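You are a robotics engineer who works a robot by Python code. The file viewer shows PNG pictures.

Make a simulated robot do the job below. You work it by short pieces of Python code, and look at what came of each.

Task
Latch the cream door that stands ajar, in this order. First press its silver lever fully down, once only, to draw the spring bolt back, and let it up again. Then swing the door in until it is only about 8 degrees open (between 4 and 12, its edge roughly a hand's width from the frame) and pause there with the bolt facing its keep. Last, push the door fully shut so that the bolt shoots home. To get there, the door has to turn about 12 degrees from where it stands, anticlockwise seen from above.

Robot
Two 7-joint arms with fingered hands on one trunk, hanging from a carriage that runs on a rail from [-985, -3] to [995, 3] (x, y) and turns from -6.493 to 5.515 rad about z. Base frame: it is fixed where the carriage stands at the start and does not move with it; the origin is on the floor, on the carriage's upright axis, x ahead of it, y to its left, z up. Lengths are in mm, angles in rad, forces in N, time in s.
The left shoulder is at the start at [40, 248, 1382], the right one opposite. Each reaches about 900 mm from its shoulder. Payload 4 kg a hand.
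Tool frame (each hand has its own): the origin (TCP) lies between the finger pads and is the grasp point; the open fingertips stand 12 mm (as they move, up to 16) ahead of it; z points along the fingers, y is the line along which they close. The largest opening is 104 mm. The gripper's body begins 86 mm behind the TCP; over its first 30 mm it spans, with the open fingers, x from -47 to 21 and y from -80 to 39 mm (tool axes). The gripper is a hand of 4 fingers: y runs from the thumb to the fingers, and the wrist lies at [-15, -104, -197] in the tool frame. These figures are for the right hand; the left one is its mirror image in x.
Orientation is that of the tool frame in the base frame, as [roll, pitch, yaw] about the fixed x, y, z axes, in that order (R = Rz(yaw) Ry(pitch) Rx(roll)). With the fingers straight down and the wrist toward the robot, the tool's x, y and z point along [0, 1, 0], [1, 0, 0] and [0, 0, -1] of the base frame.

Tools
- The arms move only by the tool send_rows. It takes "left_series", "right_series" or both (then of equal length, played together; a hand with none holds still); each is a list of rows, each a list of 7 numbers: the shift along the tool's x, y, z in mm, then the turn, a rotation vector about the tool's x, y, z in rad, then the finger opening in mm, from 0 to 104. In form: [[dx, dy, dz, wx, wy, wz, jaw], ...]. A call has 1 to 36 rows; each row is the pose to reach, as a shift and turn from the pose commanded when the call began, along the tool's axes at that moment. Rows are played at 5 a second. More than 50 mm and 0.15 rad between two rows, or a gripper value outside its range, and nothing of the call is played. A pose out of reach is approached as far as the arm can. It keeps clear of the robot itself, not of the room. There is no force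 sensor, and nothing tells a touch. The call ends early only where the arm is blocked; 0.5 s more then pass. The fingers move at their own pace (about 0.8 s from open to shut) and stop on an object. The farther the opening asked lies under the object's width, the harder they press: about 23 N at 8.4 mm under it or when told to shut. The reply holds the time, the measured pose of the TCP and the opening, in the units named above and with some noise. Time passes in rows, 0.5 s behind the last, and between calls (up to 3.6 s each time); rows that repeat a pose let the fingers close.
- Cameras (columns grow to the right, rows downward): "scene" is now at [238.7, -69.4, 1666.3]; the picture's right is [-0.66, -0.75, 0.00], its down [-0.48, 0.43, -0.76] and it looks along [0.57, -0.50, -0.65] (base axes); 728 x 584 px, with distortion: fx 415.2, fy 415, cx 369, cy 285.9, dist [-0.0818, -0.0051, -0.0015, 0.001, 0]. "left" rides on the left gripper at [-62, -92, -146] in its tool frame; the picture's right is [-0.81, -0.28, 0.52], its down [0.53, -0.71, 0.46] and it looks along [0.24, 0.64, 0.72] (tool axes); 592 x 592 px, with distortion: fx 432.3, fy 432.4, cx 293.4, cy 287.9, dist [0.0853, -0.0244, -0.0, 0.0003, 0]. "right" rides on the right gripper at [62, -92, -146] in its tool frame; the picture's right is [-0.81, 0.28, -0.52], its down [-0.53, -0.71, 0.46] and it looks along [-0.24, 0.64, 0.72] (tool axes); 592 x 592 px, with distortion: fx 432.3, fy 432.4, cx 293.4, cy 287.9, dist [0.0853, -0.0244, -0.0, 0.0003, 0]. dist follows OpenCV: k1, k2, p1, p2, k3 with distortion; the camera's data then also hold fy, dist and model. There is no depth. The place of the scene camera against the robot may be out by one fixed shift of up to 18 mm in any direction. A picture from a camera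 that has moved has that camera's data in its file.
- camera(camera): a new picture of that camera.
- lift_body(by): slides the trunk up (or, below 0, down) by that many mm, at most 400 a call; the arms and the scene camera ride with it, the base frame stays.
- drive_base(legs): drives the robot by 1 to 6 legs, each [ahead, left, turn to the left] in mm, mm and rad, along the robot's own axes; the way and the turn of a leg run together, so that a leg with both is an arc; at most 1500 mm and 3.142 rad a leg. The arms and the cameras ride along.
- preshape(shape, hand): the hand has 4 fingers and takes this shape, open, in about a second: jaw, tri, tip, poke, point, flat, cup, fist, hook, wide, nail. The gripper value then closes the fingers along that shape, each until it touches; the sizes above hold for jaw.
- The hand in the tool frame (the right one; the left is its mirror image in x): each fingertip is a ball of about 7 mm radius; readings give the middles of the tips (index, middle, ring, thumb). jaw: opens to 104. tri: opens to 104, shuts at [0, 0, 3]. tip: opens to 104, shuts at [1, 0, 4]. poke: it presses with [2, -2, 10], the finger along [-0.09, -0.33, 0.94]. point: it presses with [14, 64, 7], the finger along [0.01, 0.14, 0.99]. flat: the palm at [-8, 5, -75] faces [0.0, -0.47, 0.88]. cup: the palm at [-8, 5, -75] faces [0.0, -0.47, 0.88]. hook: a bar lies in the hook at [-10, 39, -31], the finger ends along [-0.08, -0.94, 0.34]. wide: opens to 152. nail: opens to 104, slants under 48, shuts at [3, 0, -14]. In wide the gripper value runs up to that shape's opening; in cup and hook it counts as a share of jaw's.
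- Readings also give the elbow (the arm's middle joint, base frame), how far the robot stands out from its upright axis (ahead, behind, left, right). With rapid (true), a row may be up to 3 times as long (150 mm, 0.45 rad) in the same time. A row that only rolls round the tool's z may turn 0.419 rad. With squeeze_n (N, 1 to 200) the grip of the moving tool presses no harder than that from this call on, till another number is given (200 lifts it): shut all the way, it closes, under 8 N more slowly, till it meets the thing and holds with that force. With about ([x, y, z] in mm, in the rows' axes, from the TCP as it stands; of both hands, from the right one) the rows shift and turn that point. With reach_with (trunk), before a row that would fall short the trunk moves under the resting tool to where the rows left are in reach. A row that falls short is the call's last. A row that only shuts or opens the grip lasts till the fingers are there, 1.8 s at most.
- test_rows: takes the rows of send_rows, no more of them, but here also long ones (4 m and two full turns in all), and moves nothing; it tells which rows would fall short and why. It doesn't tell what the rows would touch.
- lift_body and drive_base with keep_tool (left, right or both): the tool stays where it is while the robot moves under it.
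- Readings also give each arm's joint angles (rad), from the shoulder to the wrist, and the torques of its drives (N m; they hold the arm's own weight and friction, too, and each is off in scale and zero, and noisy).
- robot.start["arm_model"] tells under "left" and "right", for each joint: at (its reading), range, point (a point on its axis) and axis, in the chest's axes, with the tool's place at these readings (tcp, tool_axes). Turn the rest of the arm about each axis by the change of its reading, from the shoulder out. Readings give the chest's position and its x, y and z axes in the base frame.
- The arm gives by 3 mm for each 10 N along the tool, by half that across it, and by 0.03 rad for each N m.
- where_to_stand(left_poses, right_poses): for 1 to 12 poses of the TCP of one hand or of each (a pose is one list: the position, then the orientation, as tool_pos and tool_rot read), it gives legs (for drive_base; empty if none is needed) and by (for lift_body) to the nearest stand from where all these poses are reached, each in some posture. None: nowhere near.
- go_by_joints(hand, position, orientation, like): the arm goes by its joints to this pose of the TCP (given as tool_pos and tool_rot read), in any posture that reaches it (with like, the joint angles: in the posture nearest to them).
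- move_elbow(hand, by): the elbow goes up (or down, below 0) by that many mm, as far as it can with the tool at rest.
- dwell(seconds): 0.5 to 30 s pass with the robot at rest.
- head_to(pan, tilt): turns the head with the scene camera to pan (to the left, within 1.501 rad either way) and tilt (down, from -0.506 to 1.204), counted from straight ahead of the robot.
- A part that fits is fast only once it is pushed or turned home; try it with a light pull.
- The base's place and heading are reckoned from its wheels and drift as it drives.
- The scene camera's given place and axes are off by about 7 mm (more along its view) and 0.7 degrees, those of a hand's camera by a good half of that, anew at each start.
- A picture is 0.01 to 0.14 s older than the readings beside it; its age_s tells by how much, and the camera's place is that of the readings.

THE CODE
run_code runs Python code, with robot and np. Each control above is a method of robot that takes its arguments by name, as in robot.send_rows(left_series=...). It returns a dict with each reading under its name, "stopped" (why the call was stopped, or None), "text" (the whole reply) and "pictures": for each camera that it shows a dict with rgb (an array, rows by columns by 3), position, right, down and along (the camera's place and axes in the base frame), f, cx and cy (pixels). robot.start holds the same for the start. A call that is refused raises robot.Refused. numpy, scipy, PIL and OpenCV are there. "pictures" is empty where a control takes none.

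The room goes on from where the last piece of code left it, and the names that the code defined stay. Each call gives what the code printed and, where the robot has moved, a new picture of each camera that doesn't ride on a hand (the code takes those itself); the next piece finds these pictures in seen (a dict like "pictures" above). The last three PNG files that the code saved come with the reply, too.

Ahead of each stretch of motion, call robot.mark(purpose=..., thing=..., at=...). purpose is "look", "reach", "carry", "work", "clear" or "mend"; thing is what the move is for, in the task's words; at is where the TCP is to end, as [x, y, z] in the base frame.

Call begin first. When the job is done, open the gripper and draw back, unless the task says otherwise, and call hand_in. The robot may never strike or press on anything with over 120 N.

Request:
begin()

```text
The code runs in /workdir/runs/start0.
t: 0.0
left_tool_pos: [459.8, -1.9, 1148.3]
left_tool_rot: [-3.14, 0.002, 1.571]
left_grip_width: 103.6
left_shape: jaw
left_fingertips: [[-5.2, 57.7, 3.1], [11.2, 59.1, 4.0], [28.3, 60.4, 0.3], [-0.1, -58.9, 2.3]]
left_joint angles: [0.634, 0.145, -0.846, 2.084, 0.094, -1.965, 0.888]
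left_joint torques: [12.44, -4.67, 3.72, 4.64, -0.52, 0.53, 0.0]
left_elbow: [249.3, 270.7, 1131.6]
right_tool_pos: [324.6, -449.1, 1160.0]
right_tool_rot: [3.14, 0.0, 1.57]
right_grip_width: 103.4
right_shape: jaw
right_fingertips: [[5.8, 57.8, 3.7], [-11.2, 58.6, 3.7], [-27.6, 59.1, -0.2], [0.3, -58.7, 2.2]]
right_joint angles: [0.257, 2.52, -0.916, 2.47, 0.515, -0.054, 1.576]
right_joint torques: [2.68, 8.38, 5.63, -3.64, -0.06, -0.08, 0.11]
right_elbow: [-5.7, -458.3, 1628.6]
trunk travel left (down, up): [-584.0, 179.0]
robot x, y, heading: [0.8, -1.4, 0.006]
stands out: [536.0, 94.0, 350.0, 540.0]
chest position: [-0.1, -0.5, 1383.3]
chest axes: [[1.0, 0.0, 0.0], [0.0, 1.0, 0.0], [0.0, 0.0, 1.0]]
head pan, tilt: [-0.723, 0.702]
at 0 s; pictures: scene
```

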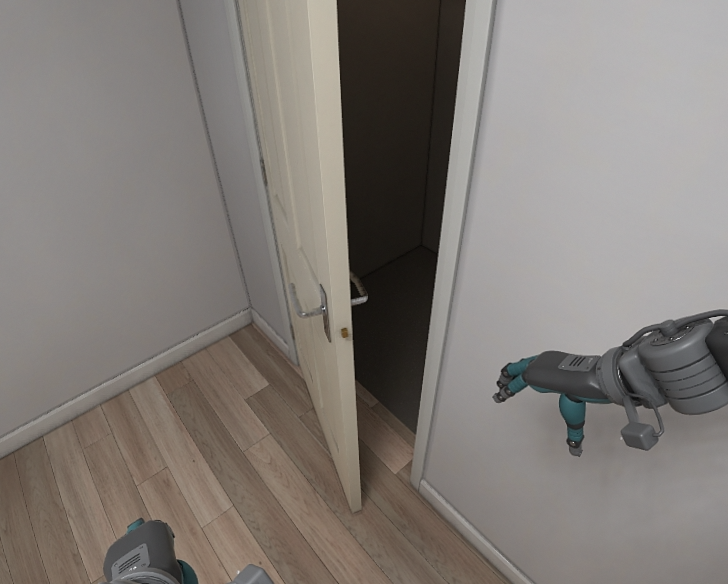

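```python
from PIL import Image
import cv2, json
print(robot.start.keys())
print(robot.start['text'] if 'text' in robot.start else '')
print(json.dumps(robot.start['arm_model'],default=str))
P={}
for c in ['scene','left','right']:
    r=robot.camera(camera=c)
    p=r['pictures'][c]; P[c]=p
    print(c,{k:v for k,v in p.items() if k!='rgb'})
    im=Image.fromarray(p['rgb'])
    if c=='scene':
        im=im.crop((240,200,440,400)).resize((1000,1000),Image.BICUBIC)
    im.save(f'{c}0.png')
```

```text
dict_keys(['stopped', 'text', 't', 'left_tool_pos', 'left_tool_rot', 'left_grip_width', 'left_shape', 'left_fingertips', 'left_joint angles', 'left_joint torques', 'left_elbow', 'right_tool_pos', 'right_tool_rot', 'right_grip_width', 'right_shape', 'right_fingertips', 'right_joint angles', 'right_joint torques', 'right_elbow', 'trunk travel left (down, up)', 'robot x, y, heading', 'stands out', 'chest position', 'chest axes', 'head pan, tilt', 'pictures', 'arm_model'])
t: 0.0
left_tool_pos: [459.8, -1.9, 1148.3]
left_tool_rot: [-3.14, 0.002, 1.571]
left_grip_width: 103.6
left_shape: jaw
left_fingertips: [[-5.2, 57.7, 3.1], [11.2, 59.1, 4.0], [28.3, 60.4, 0.3], [-0.1, -58.9, 2.3]]
left_joint angles: [0.634, 0.145, -0.846, 2.084, 0.094, -1.965, 0.888]
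left_joint torques: [12.44, -4.67, 3.72, 4.64, -0.52, 0.53, 0.0]
left_elbow: [249.3, 270.7, 1131.6]
right_tool_pos: [324.6, -449.1, 1160.0]
right_tool_rot: [3.14, 0.0, 1.57]
right_grip_width: 103.4
right_shape: jaw
right_fingertips: [[5.8, 57.8, 3.7], [-11.2, 58.6, 3.7], [-27.6, 59.1, -0.2], [0.3, -58.7, 2.2]]
right_joint angles: [0.257, 2.52, -0.916, 2.47, 0.515, -0.054, 1.576]
right_joint torques: [2.68, 8.38, 5.63, -3.64, -0.06, -0.08, 0.11]
right_elbow: [-5.7, -458.3, 1628.6]
trunk travel left (down, up): [-584.0, 179.0]
robot x, y, heading: [0.8, -1.4, 0.006]
stands out: [536.0, 94.0, 350.0, 540.0]
chest position: [-0.1, -0.5, 1383.3]
chest axes: [[1.0, 0.0, 0.0], [0.0, 1.0, 0.0], [0.0, 0.0, 1.0]]
head pan, tilt: [-0.723, 0.702]
{"left": {"at": [0.63373, 0.14539, -0.84648, 2.08427, 0.09425, -1.96542, 0.8889], "range": [[-1.15192, 2.96706], [-0.40143, 2.56563], [-2.56563, 2.56563], [0.03491, 2.51327], [-2.86234, 2.86234], [-2.00713, 2.00713], [-3.00197, 3.00197]], "point": [[40.0, 176.5, 0.0], [40.0, 248.3, 0.0], [97.0, 262.4, -77.6], [248.5, 272.5, -249.3], [299.5, 184.5, -192.1], [355.2, 13.2, -35.0], [388.3, 13.2, -79.0]], "axis": [[0.0, -1.0, 0.0], [0.8058, 0.0, 0.5921], [-0.5859, -0.1448, 0.7973], [-0.5467, -0.6556, -0.5208], [-0.2333, 0.7166, -0.6573], [-0.62, -0.6303, -0.4672], [-0.6019, 0.0001, 0.7986]], "slides": [false, false, false, false, false, false, false], "tcp": [459.7, -1.8, -232.3], "tool_axes": [[-0.0001, 1.0, -0.0001], [1.0, 0.0001, 0.0001], [0.0001, -0.0001, -1.0]]}, "right": {"at": [0.25604, 2.52078, -0.91595, 2.46947, 0.51452, -0.05358, 1.57533], "range": [[-1.15192, 2.96706], [-0.40143, 2.56563], [-2.56563, 2.56563], [0.03491, 2.51327], [-2.86234, 2.86234], [-2.00713, 2.00713], [-3.00197, 3.00197]], "point": [[40.0, -176.5, 0.0], [40.0, -248.3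, 0.0], [19.9, -304.9, 76.6], [-5.1, -456.9, 246.4], [75.5, -477.5, 164.7], [219.1, -464.7, -26.0], [252.2, -464.7, -69.9]], "axis": [[0.0, -1.0, 0.0], [-0.9674, 0.0, -0.2533], [-0.206, -0.5817, 0.7869], [0.6776, 0.4953, 0.5436], [0.6008, 0.0536, -0.7976], [0.7986, 0.0046, 0.6018], [0.6018, 0.0001, -0.7986]], "slides": [false, false, false, false, false, false, false], "tcp": [323.6, -449.7, -223.2], "tool_axes": [[0.0, 1.0, 0.0001], [1.0, 0.0, 0.0], [0.0, 0.0001, -1.0]]}}
scene {'position': array([ 238.7,  -69.4, 1666.3]), 'right': array([-0.6613, -0.7502,  0.    ]), 'down': array([-0.4844,  0.427 , -0.7636]), 'along': array([ 0.5728, -0.5049, -0.6457]), 'f': 415.2, 'cx': 369.0, 'cy': 285.9, 'fy': 415.0, 'dist': array([-0.0818, -0.0051, -0.0015,  0.001 ,  0.    ]), 'model': 'radial', 'age_s': 0.107}
left {'position': array([ 368.3,  -64.5, 1297.5]), 'right': array([-0.2749, -0.8112, -0.5162]), 'down': array([-0.7134,  0.532 , -0.4562]), 'along': array([ 0.6447,  0.2429, -0.7249]), 'f': 432.3, 'cx': 293.4, 'cy': 287.9, 'fy': 432.4, 'dist': array([ 0.0853, -0.0244, -0.    ,  0.0003,  0.    ]), 'model': 'radial', 'age_s': 0.126}
right {'position': array([ 230.9, -386.7, 1304.6]), 'right': array([ 0.2745, -0.8108,  0.517 ]), 'down': array([-0.7135, -0.5322, -0.4557]), 'along': array([ 0.6447, -0.2437, -0.7246]), 'f': 432.3, 'cx': 293.4, 'cy': 287.9, 'fy': 432.4, 'dist': array([ 0.0853, -0.0244, -0.    ,  0.0003,  0.    ]), 'model': 'radial', 'age_s': 0.124}
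at 0 s; pictures: scene0.png, left0.png, right0.png
```

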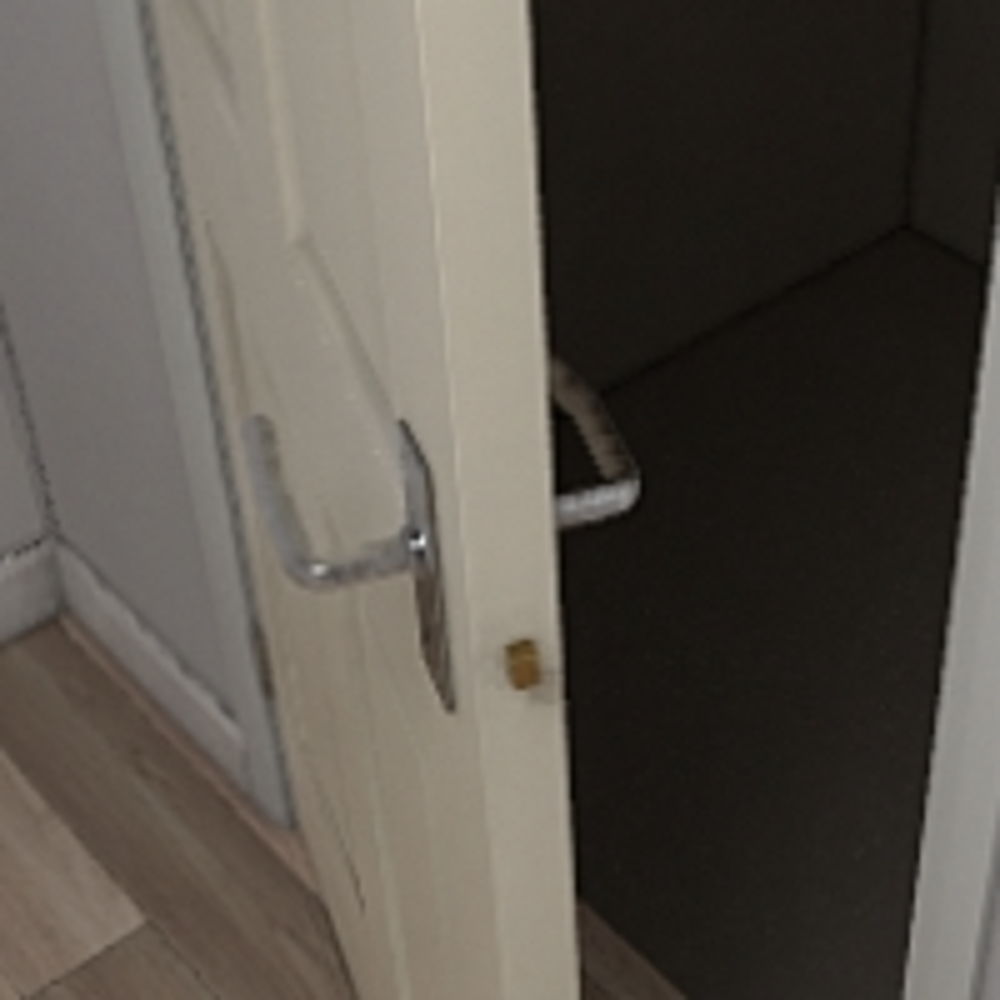

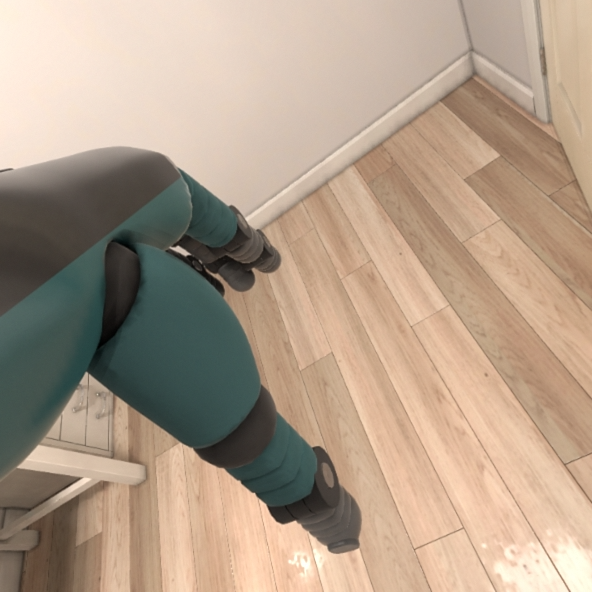

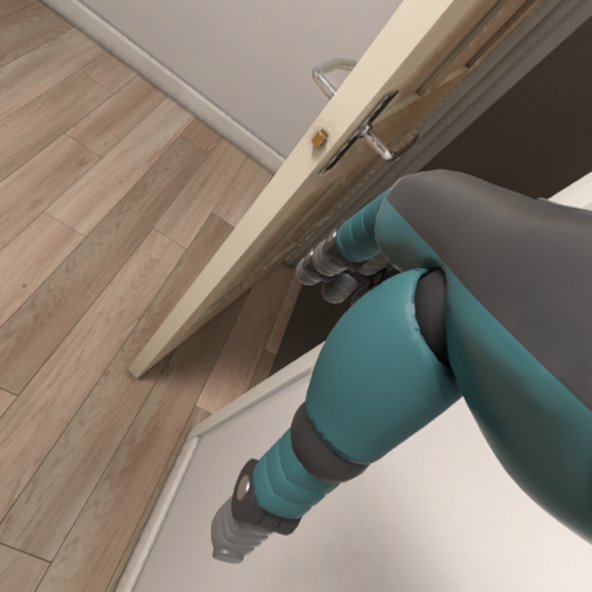

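```python
from PIL import ImageDraw
def ray(p,u,v):
    K=np.array([[p['f'],0,p['cx']],[0,p.get('fy',p['f']),p['cy']],[0,0,1]])
    x=cv2.undistortPoints(np.array([[[u,v]]],float),K,np.array(p['dist']))[0,0]
    d=np.array(p['right'])*x[0]+np.array(p['down'])*x[1]+np.array(p['along'])
    return np.array(p['position']),d/np.linalg.norm(d)
def proj(p,X):
    X=np.atleast_2d(np.array(X,float))
    K=np.array([[p['f'],0,p['cx']],[0,p.get('fy',p['f']),p['cy']],[0,0,1]])
    R=np.array([p['right'],p['down'],p['along']])
    Y=(X-p['position'])@R.T
    return cv2.projectPoints(Y,np.zeros(3),np.zeros(3),K,np.array(p['dist']))[0][:,0]
def onz(p,u,v,z=0):
    o,d=ray(p,u,v); return o+d*(z-o[2])/d[2]
def tri(obs):
    A=np.zeros((3,3));b=np.zeros(3);rs=[]
    for p,u,v in obs:
        o,d=ray(p,u,v);M=np.eye(3)-np.outer(d,d);A+=M;b+=M@o;rs.append((o,M))
    X=np.linalg.solve(A,b)
    return X,[round(float(np.linalg.norm(M@(X-o))),1) for o,M in rs]
def crop(p,box,name,s=5,step=10):
    im=Image.fromarray(p['rgb']).crop(box).resize(((box[2]-box[0])*s,(box[3]-box[1])*s),Image.BICUBIC)
    d=ImageDraw.Draw(im)
    for u in range(-(-box[0]//step)*step,box[2],step):
        x=(u-box[0]+.5)*s; d.line([(x,0),(x,8)],fill=(255,0,0)); d.text((x-8,9),str(u),fill=(255,0,0))
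    for v in range(-(-box[1]//step)*step,box[3],step):
        y=(v-box[1]+.5)*s; d.line([(0,y),(8,y)],fill=(255,0,0)); d.text((10,y-5),str(v),fill=(255,0,0))
    im.save(name); return im
crop(P['scene'],(280,260,380,360),'a.png',10)
crop(P['right'],(300,45,430,185),'b.png',7)
crop(P['scene'],(230,290,470,530),'c.png',4,20)
```

```text
at 0 s; pictures: a.png, b.png, c.png
```

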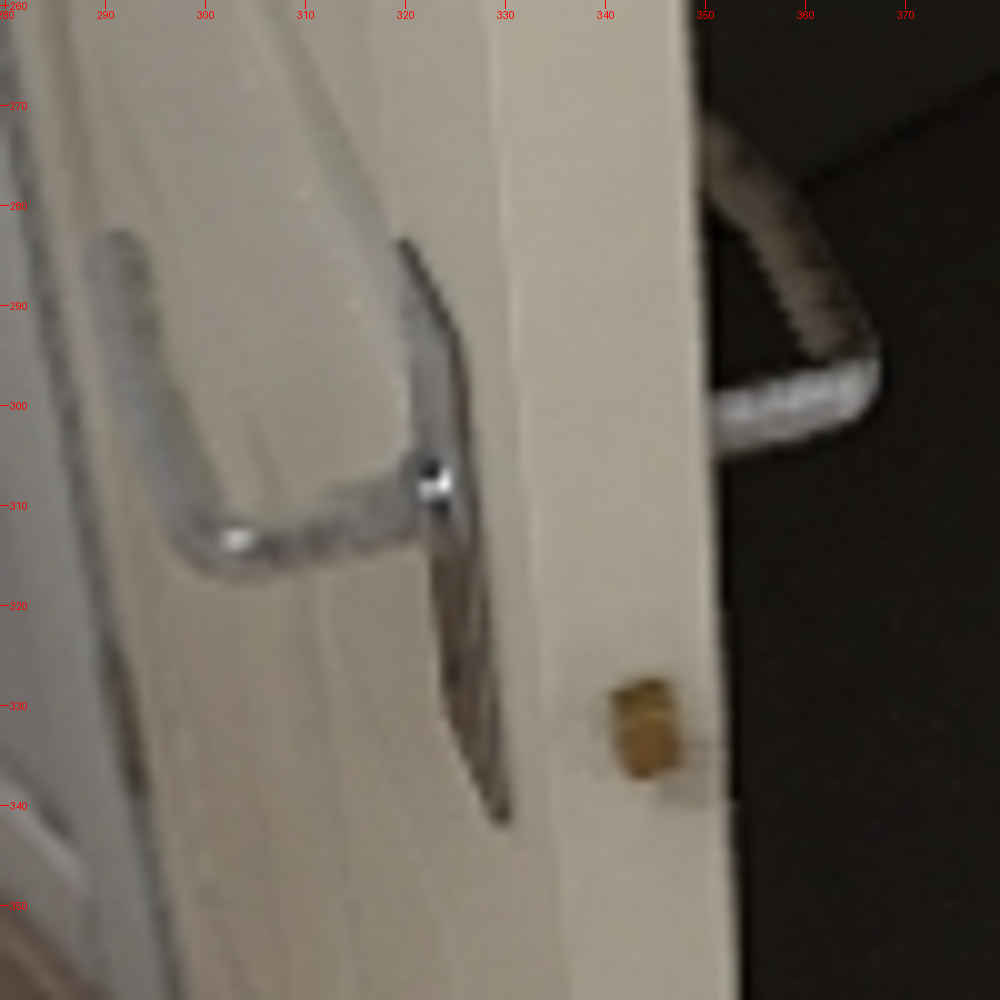

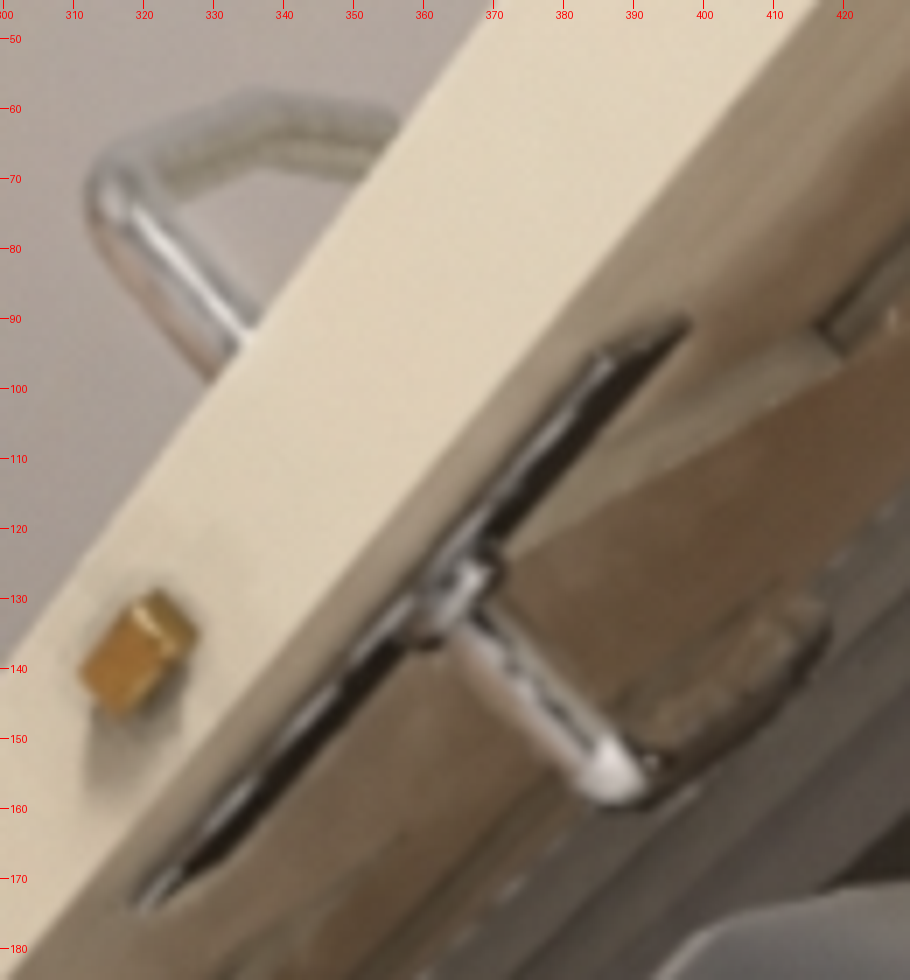

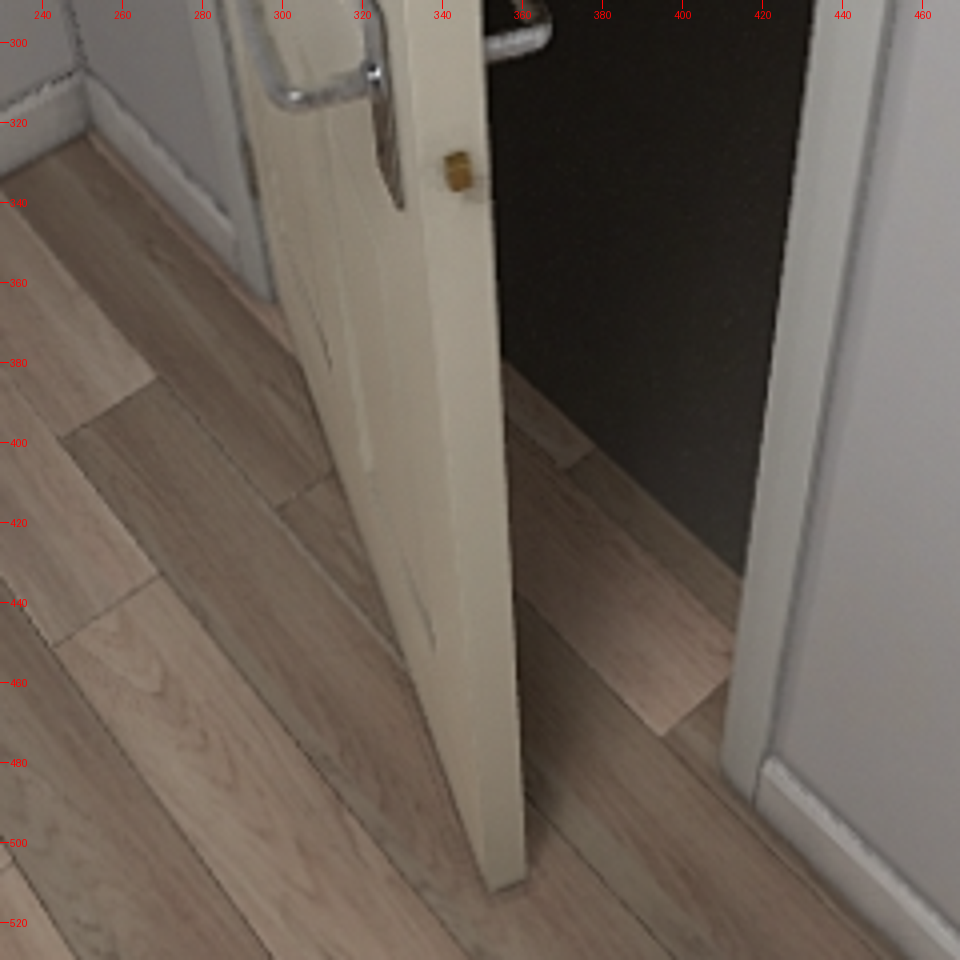

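```python
np.set_printoptions(precision=1,suppress=True)
S,Rr,L=P['scene'],P['right'],P['left']
print('bolt',tri([(S,344.3,333.5),(Rr,317.5,139.5)]))
print('front elbow',tri([(S,301.5,313.5),(Rr,316.5,72)]))
print('back elbow',tri([(S,364,298),(Rr,387.5,155)]))
print('foot front',tri([(S,352.3,512.5),(Rr,128.5,369)]))
print('foot back',tri([(S,361,508.5),(Rr,137,379)]))
for n,(u,v) in dict(ff=(352.3,512.5),fb=(361,508.5),doorb1=(304,380),doorb2=(330,458),jamb=(410,481),jamb2=(418,490),skirt=(452,528),skirtL=(252,322),arch=(290,362),arch2=(298,366),sill1=(355,378),sill2=(415,434),skirtR=(519,583)).items():
    print(n,onz(S,u,v,0),onz(S,u,v,8))
for n,(u,v) in dict(ff=(128.5,369),fb=(137,379),jamb=(190,432)).items():
    print(n,onz(Rr,u,v,0))
for n,(u,v) in dict(corner=(473,76),arch=(536,117),arch2=(549,122),door=(592,215),door2=(556,135)).items():
    print(n,onz(L,u,v,0))
crop(S,(230,0,370,260),'a.png',4,20)
crop(L,(450,0,592,240),'b.png',4,20)
crop(Rr,(100,230,340,470),'c.png',4,20)
```

```text
bolt (array([ 750.9, -448.1,  992.1]), [0.8, 0.8])
front elbow (array([ 845.9, -401.5, 1014.7]), [0.9, 0.9])
back elbow (array([ 792.5, -542.5, 1014.2]), [0.9, 0.9])
foot front (array([ 747.2, -430.5,   21.7]), [7.5, 7.5])
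foot back (array([ 739.5, -467.6,    8.6]), [6.0, 6.0])
ff [ 747.  -431.2    0. ] [ 744.5 -429.5    8. ]
fb [ 736.6 -466.3    0. ] [ 734.2 -464.4    8. ]
doorb1 [1389.4 -656.4    0. ] [1383.9 -653.6    8. ]
doorb2 [ 981.7 -504.6    0. ] [ 978.1 -502.5    8. ]
jamb [ 688.5 -686.6    0. ] [ 686.3 -683.7    8. ]
jamb2 [ 641. -684.    0.] [ 639.1 -681.     8. ]
skirt [ 453.1 -673.1    0. ] [ 452.1 -670.2    8. ]
skirtL [1917.7 -663.7    0. ] [1909.6 -660.8    8. ]
arch [1530.7 -667.2   -0. ] [1524.5 -664.3    8. ]
arch2 [1482.  -683.6    0. ] [1476.  -680.7    8. ]
sill1 [1233.4 -853.8    0. ] [1228.7 -850.1    8. ]
sill2 [ 823.4 -854.8   -0. ] [ 820.6 -851.1    8. ]
skirtR [ 166.5 -701.2   -0. ] [ 166.9 -698.2    8. ]
ff [ 763.3 -434.9    0. ]
fb [ 748.7 -471.     0. ]
jamb [ 682.8 -684.3    0. ]
corner [1950.9 -676.     0. ]
arch [1568.4 -691.     0. ]
arch2 [1515.6 -701.8    0. ]
door [1121.4 -566.4    0. ]
door2 [1450.3 -682.2    0. ]
at 0 s; pictures: a.png, b.png, c.png
```

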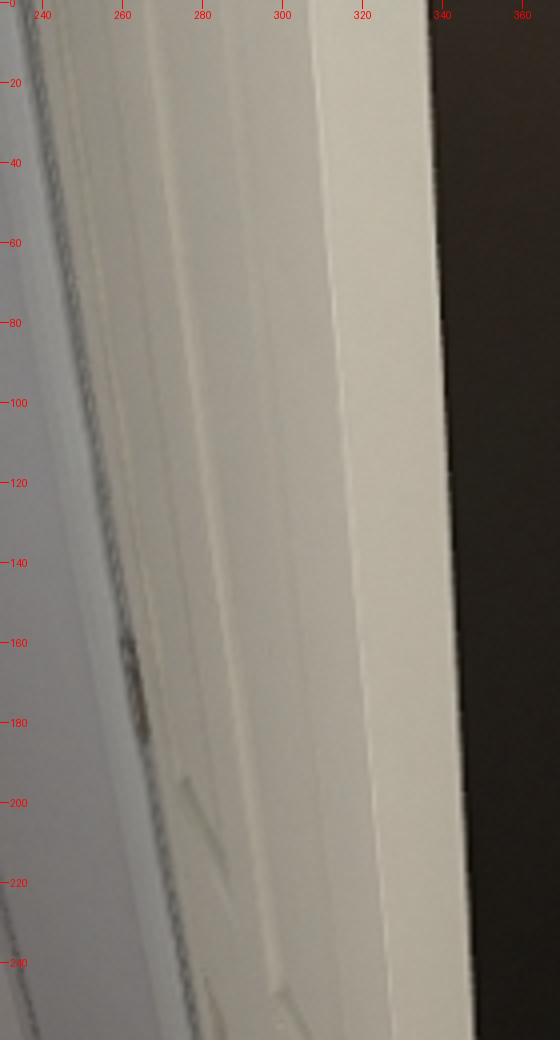

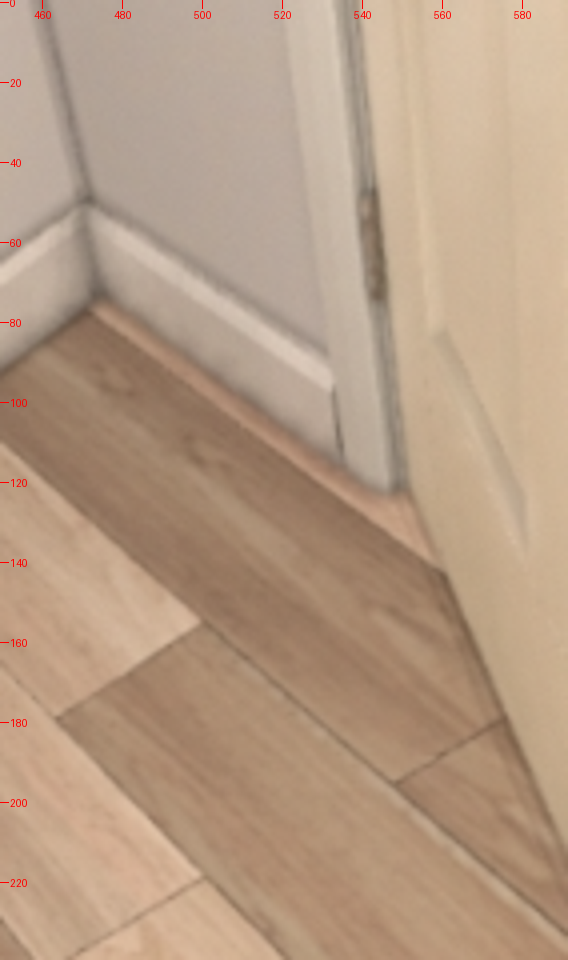

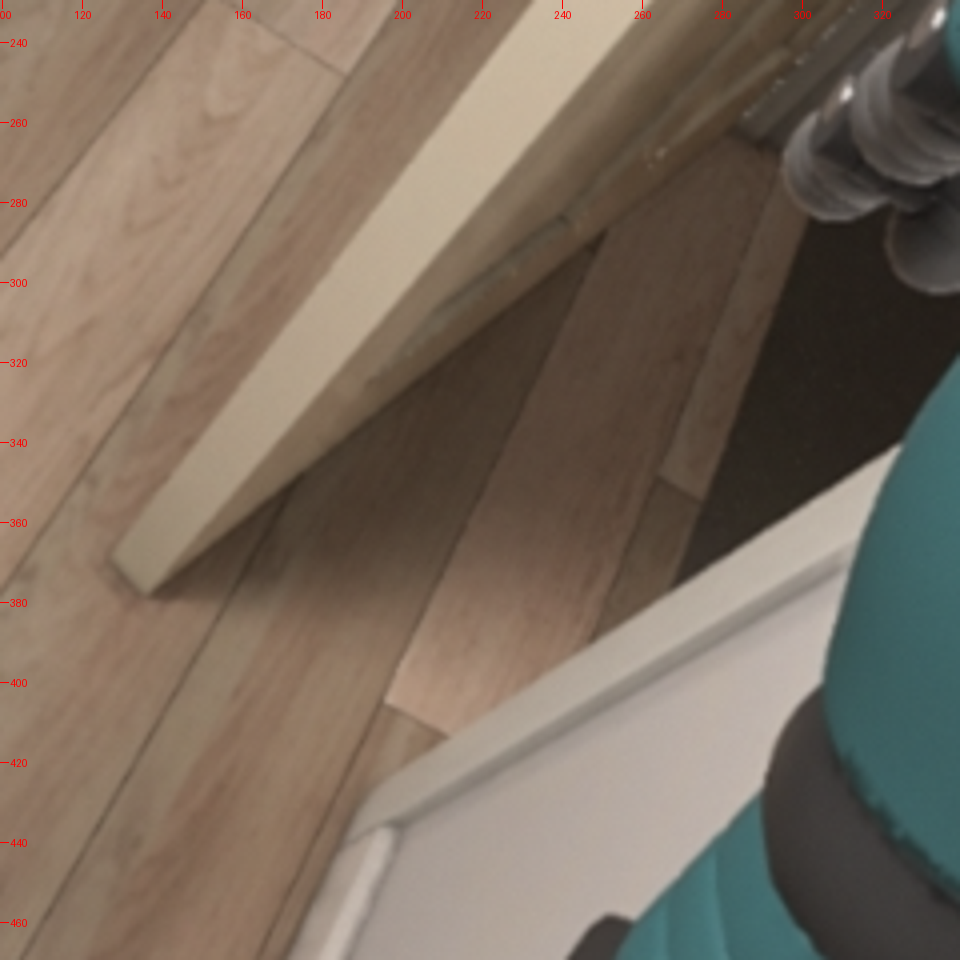

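```python
from scipy.spatial.transform import Rotation as Ro
from scipy.optimize import least_squares
def Rz(a): return Ro.from_rotvec([0,0,a]).as_matrix()
def T(R,p):
    M=np.eye(4);M[:3,:3]=R;M[:3,3]=p;return M
def pose(r,h='left'): return T(Ro.from_euler('xyz',r[h+'_tool_rot']).as_matrix(),r[h+'_tool_pos'])
def p6(M): return list(map(float,M[:3,3]))+list(map(float,Ro.from_matrix(M[:3,:3]).as_euler('xyz')))
def row(A,B,jaw):
    D=np.linalg.inv(A)@B
    return [float(x) for x in D[:3,3]]+[float(x) for x in Ro.from_matrix(D[:3,:3]).as_rotvec()]+[float(jaw)]
def about(pt,ax,ang):
    R=Ro.from_rotvec(np.array(ax,float)/np.linalg.norm(ax)*ang).as_matrix();pt=np.array(pt,float)
    return T(R,pt-R@pt)
AM=robot.start['arm_model']
def fk(q,h='left'):
    m=AM[h];M=np.eye(4);pts=[];axs=[]
    for i in range(7):
        pts.append(M[:3,:3]@m['point'][i]+M[:3,3]);axs.append(M[:3,:3]@m['axis'][i])
        M=M@about(m['point'][i],m['axis'][i],q[i]-m['at'][i])
    return M@T(np.array(m['tool_axes']).T,m['tcp']),np.array(pts),np.array(axs)
print('hinge low',tri([(S,292,331),(L,542.5,60)]))
a0=np.radians(19.6);H=np.array([1485,-690,0.])
u=np.array([np.cos(a0),-np.sin(a0),0]);n=np.array([np.sin(a0),np.cos(a0),0]);Z=np.array([0,0,1.])
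E=np.array([846,-401.5,1014.7])
# lever tip / bend on the plane z=1014.7
for nm,(p,uu,vv) in dict(tipS=(S,290.8,285),midS=(S,293.5,300),bendR=(Rr,337,62.5),farR=(Rr,352,65),rootS=(S,322.5,308.5),rootB=(Rr,364,129)).items():
    X=onz(p,uu,vv,1014.7);print(nm,X,(X-E)@u,(X-E)@n)
def grasp(pitch,s=75):
    z=-n*np.cos(pitch)-Z*np.sin(pitch);y=-n*np.sin(pitch)+Z*np.cos(pitch)
    return T(np.array([np.cross(y,z),y,z]).T,E+u*s)
G=grasp(np.radians(25))
pre=G@T(np.eye(3),[0,0,-80])
dn=about(E,n,np.radians(45))@G
print(dn[:3,3])
cl=about(H,Z,a0+0.02)@G
print(robot.where_to_stand(left_poses=[p6(x) for x in (pre,G,dn,cl)])['text'])
A=pose(robot.start)
for bx,hd in [(550,-0.8),(600,-0.9),(650,-1.0),(600,-1.1)]:
    B=np.linalg.inv(T(Rz(hd),[bx,0,0]))
    rows=[row(A,B@x,50) for x in (pre,G,dn,G,cl)]
    print(bx,hd,robot.test_rows(left_series=rows)['text'])
```

```text
hinge low (array([1393.7, -638.5,  359.3]), [2.6, 2.6])
tipS [ 945.7 -437.7 1014.7] 106.03162801060532 -0.6351163695501979
midS [ 895.3 -412.2 1014.7] 50.04737157902174 6.444047094869361
bendR [ 911.9 -420.9 1014.7] 68.59731694519122 3.8009945907015315
farR [ 939.3 -442.9 1014.7] 101.81684377410129 -7.7335501492489565
rootS [ 827.  -446.1 1014.7] -2.9541377429822524 -48.44368242430028
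rootB [ 808.2 -497.1 1014.7] -3.523575465146132 -102.77187454516981
[ 896.  -419.3  961.7]
legs: [[297.5, 0.8, 0.0], [0.0, 0.0, -1.571]]
by: -200.0
550 -0.8 left hand would fall short: row 5 (row 5: the arm is stretched; short by 14.0 mm and 0.017 rad; the last pose is in reach with the trunk moved by -150.0 mm; with reach_with the robot looks for a place from which the rows are in reach)
left fingertips at the last pose, as now bent (base frame): [[695.0, -250.0, 1068.0], [707.0, -238.0, 1068.0], [716.0, -224.0, 1071.0], [662.0, -211.0, 962.0]]
600 -0.9 every row is in reach
left fingertips at the last pose, as now bent (base frame): [[685.0, -218.0, 1068.0], [696.0, -205.0, 1068.0], [704.0, -190.0, 1071.0], [649.0, -183.0, 962.0]]
650 -1.0 left hand would fall short: row 5 (row 5: the arm would meet the robot's body; short by 31.0 mm and 0.052 rad; another posture of the arm reaches the last pose; with reach_with the robot looks for a place from which the rows are in reach)
left fingertips at the last pose, as now bent (base frame): [[676.0, -191.0, 1068.0], [687.0, -177.0, 1068.0], [693.0, -161.0, 1071.0], [637.0, -159.0, 962.0]]
600 -1.1 every row is in reach
left fingertips at the last pose, as now bent (base frame): [[715.0, -78.0, 1068.0], [723.0, -63.0, 1068.0], [728.0, -46.0, 1071.0], [672.0, -50.0, 962.0]]
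at 0 s; pictures: scene
```

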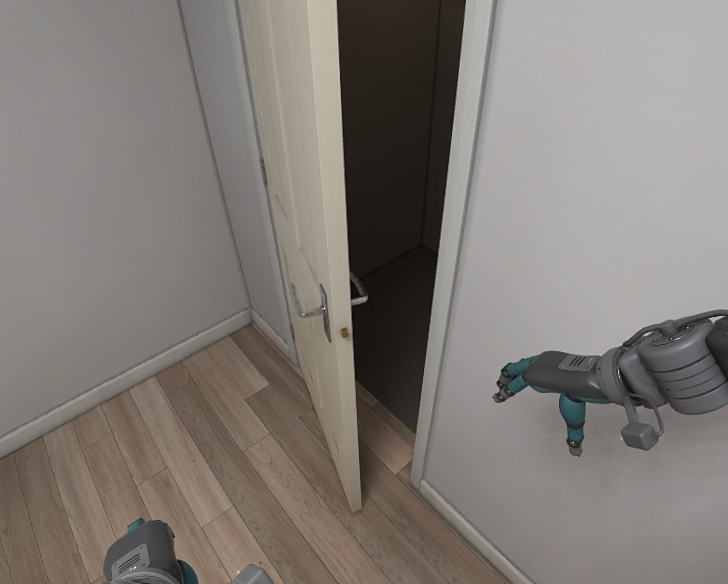

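```python
robot.mark(purpose="reach",thing="silver lever of the cream door",at=[896,-360,1148])
r=robot.drive_base(legs=[[568,274,-0.9]])
print(r['text'])
robot.mark(purpose="look",thing="silver lever and spring bolt",at=list(r['left_tool_pos']))
r=robot.head_to(pan=-0.35,tilt=1.0)
print(r['text'])
P1={c:robot.camera(camera=c)['pictures'][c] for c in ['scene','left','right']}
for c in ['left','right']: Image.fromarray(P1[c]['rgb']).save(c+'1.png')
```

```text
t: 3.6
left_tool_pos: [895.8, -356.8, 1151.1]
left_tool_rot: [3.141, 0.001, 0.679]
left_grip_width: 103.6
left_shape: jaw
left_fingertips: [[-5.2, 57.7, 3.1], [11.2, 59.1, 4.0], [28.3, 60.4, 0.3], [-0.1, -58.9, 2.3]]
left_joint angles: [0.634, 0.145, -0.846, 2.084, 0.094, -1.965, 0.888]
left_joint torques: [12.71, -4.4, 3.93, 4.84, -0.66, 0.51, 0.07]
left_elbow: [978.2, -19.6, 1132.5]
right_tool_pos: [461.8, -532.7, 1158.8]
right_tool_rot: [-3.141, -0.001, 0.678]
right_grip_width: 103.4
right_shape: jaw
right_fingertips: [[5.8, 57.8, 3.7], [-11.2, 58.6, 3.7], [-27.6, 59.1, -0.2], [0.3, -58.7, 2.2]]
right_joint angles: [0.257, 2.52, -0.916, 2.47, 0.515, -0.054, 1.576]
right_joint torques: [2.42, 8.48, 5.68, -4.12, -0.01, 0.03, 0.15]
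right_elbow: [250.3, -281.2, 1626.2]
trunk travel left (down, up): [-584.0, 179.0]
robot x, y, heading: [609.7, -1.3, -0.891]
stands out: [536.0, 94.0, 349.0, 540.0]
chest position: [608.5, 2.3, 1381.5]
chest axes: [[0.6286, -0.7777, 0.0002], [0.7777, 0.6286, -0.0003], [0.0001, 0.0004, 1.0]]
head pan, tilt: [-0.723, 0.702]
cut short: leg 1
t: 4.9
left_tool_pos: [896.3, -356.4, 1151.0]
left_tool_rot: [3.141, 0.001, 0.679]
left_grip_width: 103.6
left_shape: jaw
left_fingertips: [[-5.2, 57.7, 3.1], [11.2, 59.1, 4.0], [28.3, 60.4, 0.3], [-0.1, -58.9, 2.3]]
left_joint angles: [0.634, 0.145, -0.846, 2.084, 0.094, -1.965, 0.888]
left_joint torques: [12.6, -4.57, 4.03, 5.02, -0.63, 0.51, 0.02]
left_elbow: [978.2, -19.6, 1132.5]
right_tool_pos: [462.2, -532.3, 1158.5]
right_tool_rot: [-3.141, -0.001, 0.678]
right_grip_width: 103.4
right_shape: jaw
right_fingertips: [[5.8, 57.8, 3.7], [-11.2, 58.6, 3.7], [-27.6, 59.1, -0.2], [0.3, -58.7, 2.2]]
right_joint angles: [0.257, 2.52, -0.916, 2.47, 0.515, -0.054, 1.576]
right_joint torques: [2.83, 8.38, 5.58, -3.89, -0.04, -0.1, 0.12]
right_elbow: [250.3, -281.2, 1626.2]
trunk travel left (down, up): [-584.0, 179.0]
robot x, y, heading: [610.1, -1.3, -0.891]
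stands out: [536.0, 94.0, 350.0, 540.0]
chest position: [609.0, 2.6, 1381.5]
chest axes: [[0.6285, -0.7778, 0.0], [0.7778, 0.6285, 0.0], [0.0, 0.0, 1.0]]
head pan, tilt: [-0.353, 1.0]
at 5 s; pictures: scene, left1.png, right1.png
```

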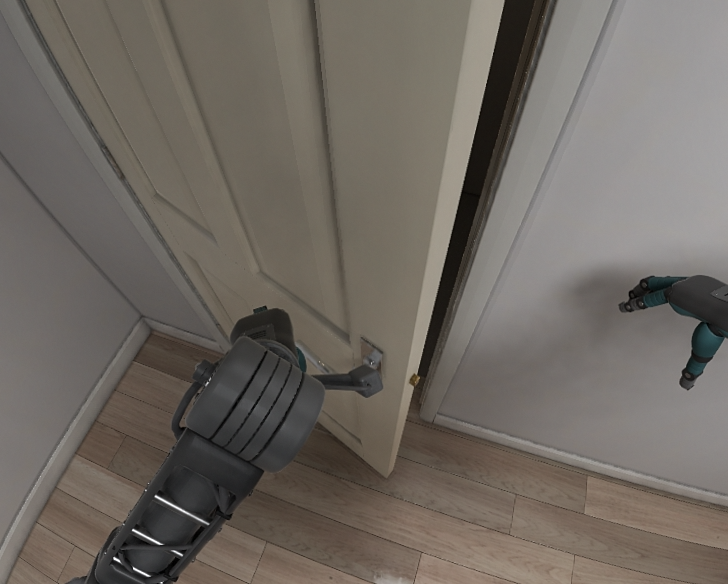

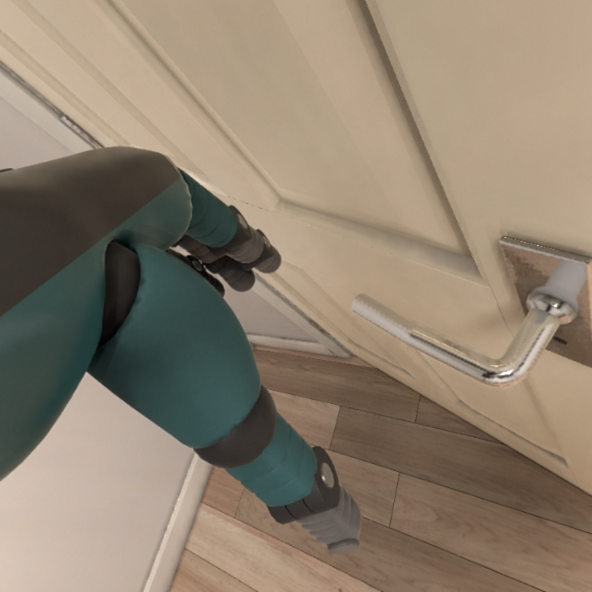

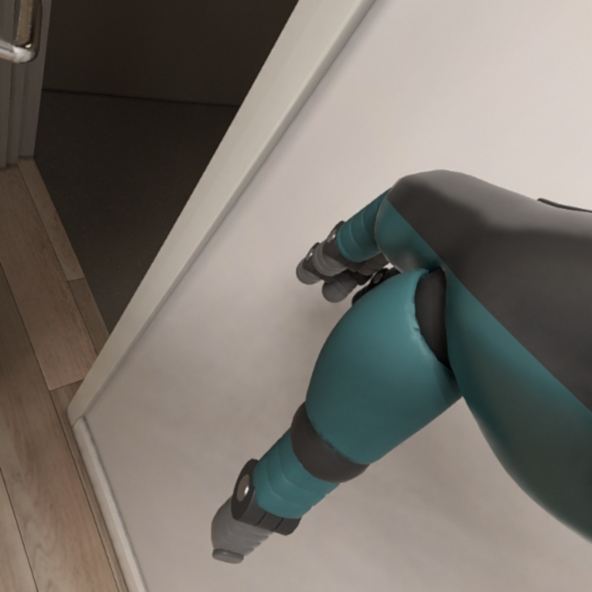

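```python
S1,L1,R1=P1['scene'],P1['left'],P1['right']
for c in P1: print(c,{k:v for k,v in P1[c].items() if k in('position','along')})
crop(L1,(340,220,592,400),'a.png',4,20)
crop(S1,(290,320,450,490),'b.png',6,10)
crop(S1,(80,120,260,380),'c.png',4,20)
print(proj(L1,[E,E+u*106,E-n*48]))
print(proj(S1,[E,E+u*106,E-n*48,[750.9,-448.1,992.1]]))
```

```text
scene {'position': array([ 736.4, -201.9, 1637.9]), 'along': array([ 0.2, -0.5, -0.8])}
left {'position': array([ 790.2, -322.3, 1296.6]), 'along': array([ 0.6, -0.3, -0.7])}
right {'position': array([ 452.1, -421.4, 1305.3]), 'along': array([ 0.2, -0.7, -0.7])}
[[501.  381.6]
 [364.1 315.1]
 [540.  314.9]]
[[343.8 380.1]
 [294.7 341.7]
 [363.  357.8]
 [409.3 377. ]]
at 5 s; pictures: a.png, b.png, c.png
```

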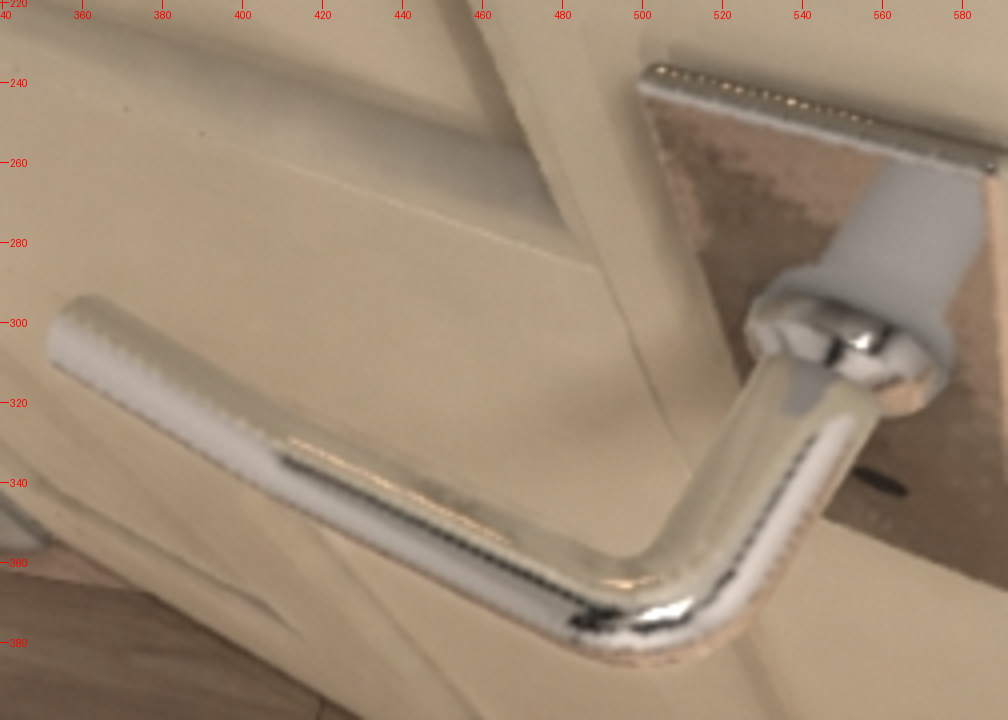

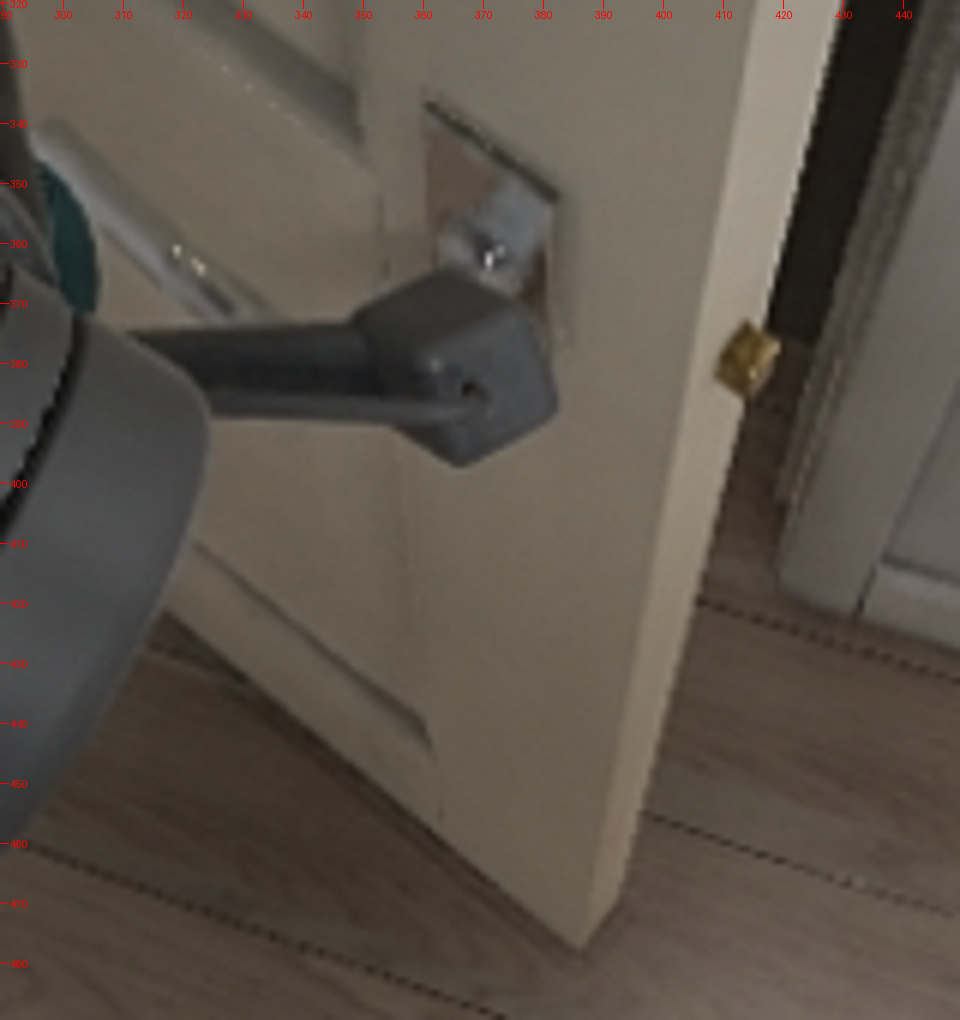

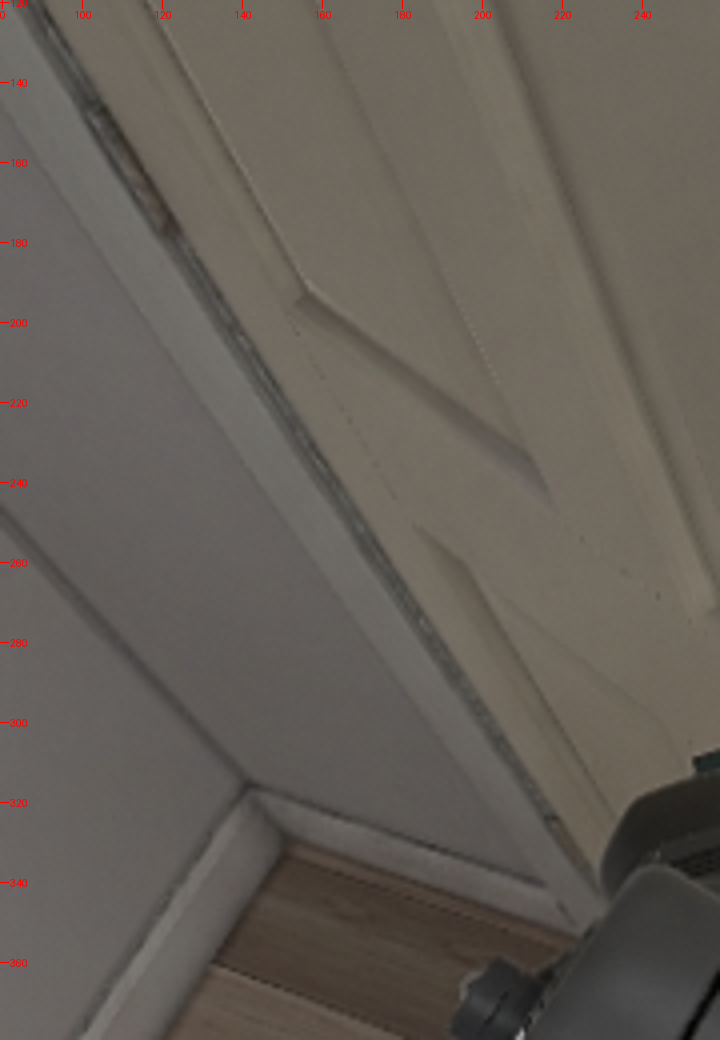

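```python
V={'S':(S,'scene',0),'Rr':(Rr,'right',0),'L':(L,'left',0),'S1':(S1,'scene',1),'L1':(L1,'left',1),'R1':(R1,'right',1)}
OBS={
'bolt':[('S',344.3,333.5),('Rr',317.5,139.5),('S1',415.5,380.5)],
'elbow':[('S',301.5,313.5),('Rr',316.5,72),('L1',503,372)],
'tip':[('S',290.8,285),('L1',357,302),('S1',297,342.5)],
'bend':[('Rr',337,62.5),('L1',412,335)],
'collar':[('S',322.3,308.5),('L1',550,308),('S1',370.5,361.5)],
'plL':[('S',319.5,283.7),('L1',500,240),('S1',360,337)],
'plR':[('S',324.5,293),('L1',588,262),('S1',382,353.5)],
'ff':[('S',352.3,512.5),('Rr',127.5,369.5),('S1',386.5,477.5)],
'fb':[('S',361,508.5),('Rr',136.5,378.5),('S1',392.5,469)],
'hmid':[('S',263,171.5),('S1',112,162),('L1',79,131)],
'hlow':[('S',292,331),('L',542.5,60),('L1',318,334)],
'corner':[('S',252,322.5),('L',473,76),('S1',151,332)],
'archI':[('S',410,481),('S1',419.5,415),('R1',67,413)],
'archO':[('S',418,490),('S1',433,422.5)],
'belbow':[('S',364,298),('Rr',387.5,155),('R1',25,53)],
}
FLOOR={'corner':0,'archI':0,'archO':0}
def corr(view,c):
    p,cam,st=V[view];i={'scene':0,'left':1,'right':2}[cam]
    R=np.array([p['right'],p['down'],p['along']]).T
    pos=p['position']+R@c[6*i:6*i+3];R=R@Ro.from_rotvec(c[6*i+3:6*i+6]).as_matrix()
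    if cam=='scene': pos=pos+Rz(-0.895*st)@c[18:21]
    if st==0:
        Q=Rz(c[23]);pos=Q@pos+[c[21],c[22],0];R=Q@R
    q=dict(p);q.update(position=pos,right=R[:,0],down=R[:,1],along=R[:,2]);return q
sig=np.array([4,4,7,.008,.008,.008]+[2.5,2.5,4,.005,.005,.005]*2+[7,7,7,4,2,.005])
def BA():
    names=list(OBS)
    X0=np.array([tri([(V[v][0],a,b) for v,a,b in OBS[k]])[0] for k in names])
    def f(x):
        c=x[:24]*sig;X=x[24:].reshape(-1,3);C={v:corr(v,c) for v in V};res=list(x[:24]);D=dict(zip(names,X))
        for k in names:
            for v,a,b in OBS[k]: res+=list((proj(C[v],D[k])[0]-[a,b])/1.2)
            if k in FLOOR: res.append((D[k][2]-FLOOR[k])/2)
        res+=[(D['ff'][2]-9)/4,(D['fb'][2]-D['ff'][2])/1,(D['tip'][2]-D['elbow'][2])/3,(D['collar'][2]-D['elbow'][2])/1,(D['belbow'][2]-D['elbow'][2])/1,(D['plL'][2]-D['plR'][2])/1]
        res+=list((D['hmid']-D['hlow'])[:2]/2)
        return np.array(res)
    s=least_squares(f,np.r_[np.zeros(24),X0.ravel()],loss='soft_l1',x_scale=np.r_[np.ones(24),np.ones(X0.size)*5])
    return s.x[:24]*sig,dict(zip(names,s.x[24:].reshape(-1,3))),s
c,D,s=BA()
print(s.cost,np.round(s.x[:24],1))
for k in D: print(k,D[k],[np.round(proj(corr(v,c),D[k])[0]-[a,b],1).tolist() for v,a,b in OBS[k]])
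d=D['ff']-D['hmid'];print(np.degrees(np.arctan2(d[1],-d[0])),np.hypot(*d[:2]))
d=D['elbow']-D['belbow'];print(np.degrees(np.arctan2(d[0],d[1])))
d=D['archI']-D['hmid'];print(np.degrees(np.arctan2(d[1],-d[0])),np.hypot(*d[:2]))
```

```text
18.0100015432754 [ 0.1 -0.8  0.4  0.9  0.1  1.3  0.5  1.5  0.5 -0.   0.2 -0.7  0.5 -0.1
 -1.2  1.3  0.5  0.  -0.1  0.8  0.  -1.5 -0.5  0.4]
bolt [ 747.5 -446.6  999.6] [[0.9, 0.7], [-0.1, -0.4], [-0.3, -0.3]]
elbow [ 842.9 -401.7 1023.2] [[1.1, 0.2], [1.3, 0.3], [-0.2, 0.6]]
tip [ 947.2 -440.  1023.3] [[0.3, -0.5], [0.1, 0.3], [-0.2, -0.3]]
bend [ 898.7 -417.5 1026.3] [[-0.4, -0.1], [-0.0, -0.2]]
collar [ 823.4 -444.5 1023.4] [[0.6, 0.9], [0.0, -0.2], [-0.8, 0.5]]
plL [ 840.6 -452.8 1085.1] [[-0.4, -0.4], [-0.0, -0.1], [0.3, 0.3]]
plR [ 803.6 -439.5 1085.2] [[-0.2, 1.0], [0.1, 0.1], [-0.4, -1.1]]
ff [ 759.6 -431.1    9.5] [[0.0, -0.6], [-0.3, 0.3], [-0.2, 0.1]]
fb [ 748.3 -466.5    9.5] [[0.2, -0.5], [-0.4, 0.3], [-0.4, 0.0]]
hmid [1477.1 -677.2 1075.8] [[-0.8, -1.6], [0.5, -0.1], [0.2, 0.2]]
hlow [1477.1 -677.4  283.2] [[-0.8, 0.7], [-1.6, -0.1], [1.2, -5.3]]
corner [1942.9 -670.9    0.1] [[-0.3, 0.2], [0.1, 0.2], [-0.0, -0.4]]
archI [ 700.2 -689.6   -0.1] [[0.5, -0.3], [0.5, 1.8], [-0.0, -0.7]]
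archO [ 649.5 -683.4    0.2] [[0.5, 0.8], [-0.9, -0.3]]
belbow [ 791.6 -542.2 1022.9] [[0.5, -0.7], [1.1, -1.1], [-0.3, 0.6]]
18.93395829503649 758.6015851196719
20.0493503482816
-0.910672084078397 777.0233496900988
at 5 s; pictures: none, as the robot has not moved
```

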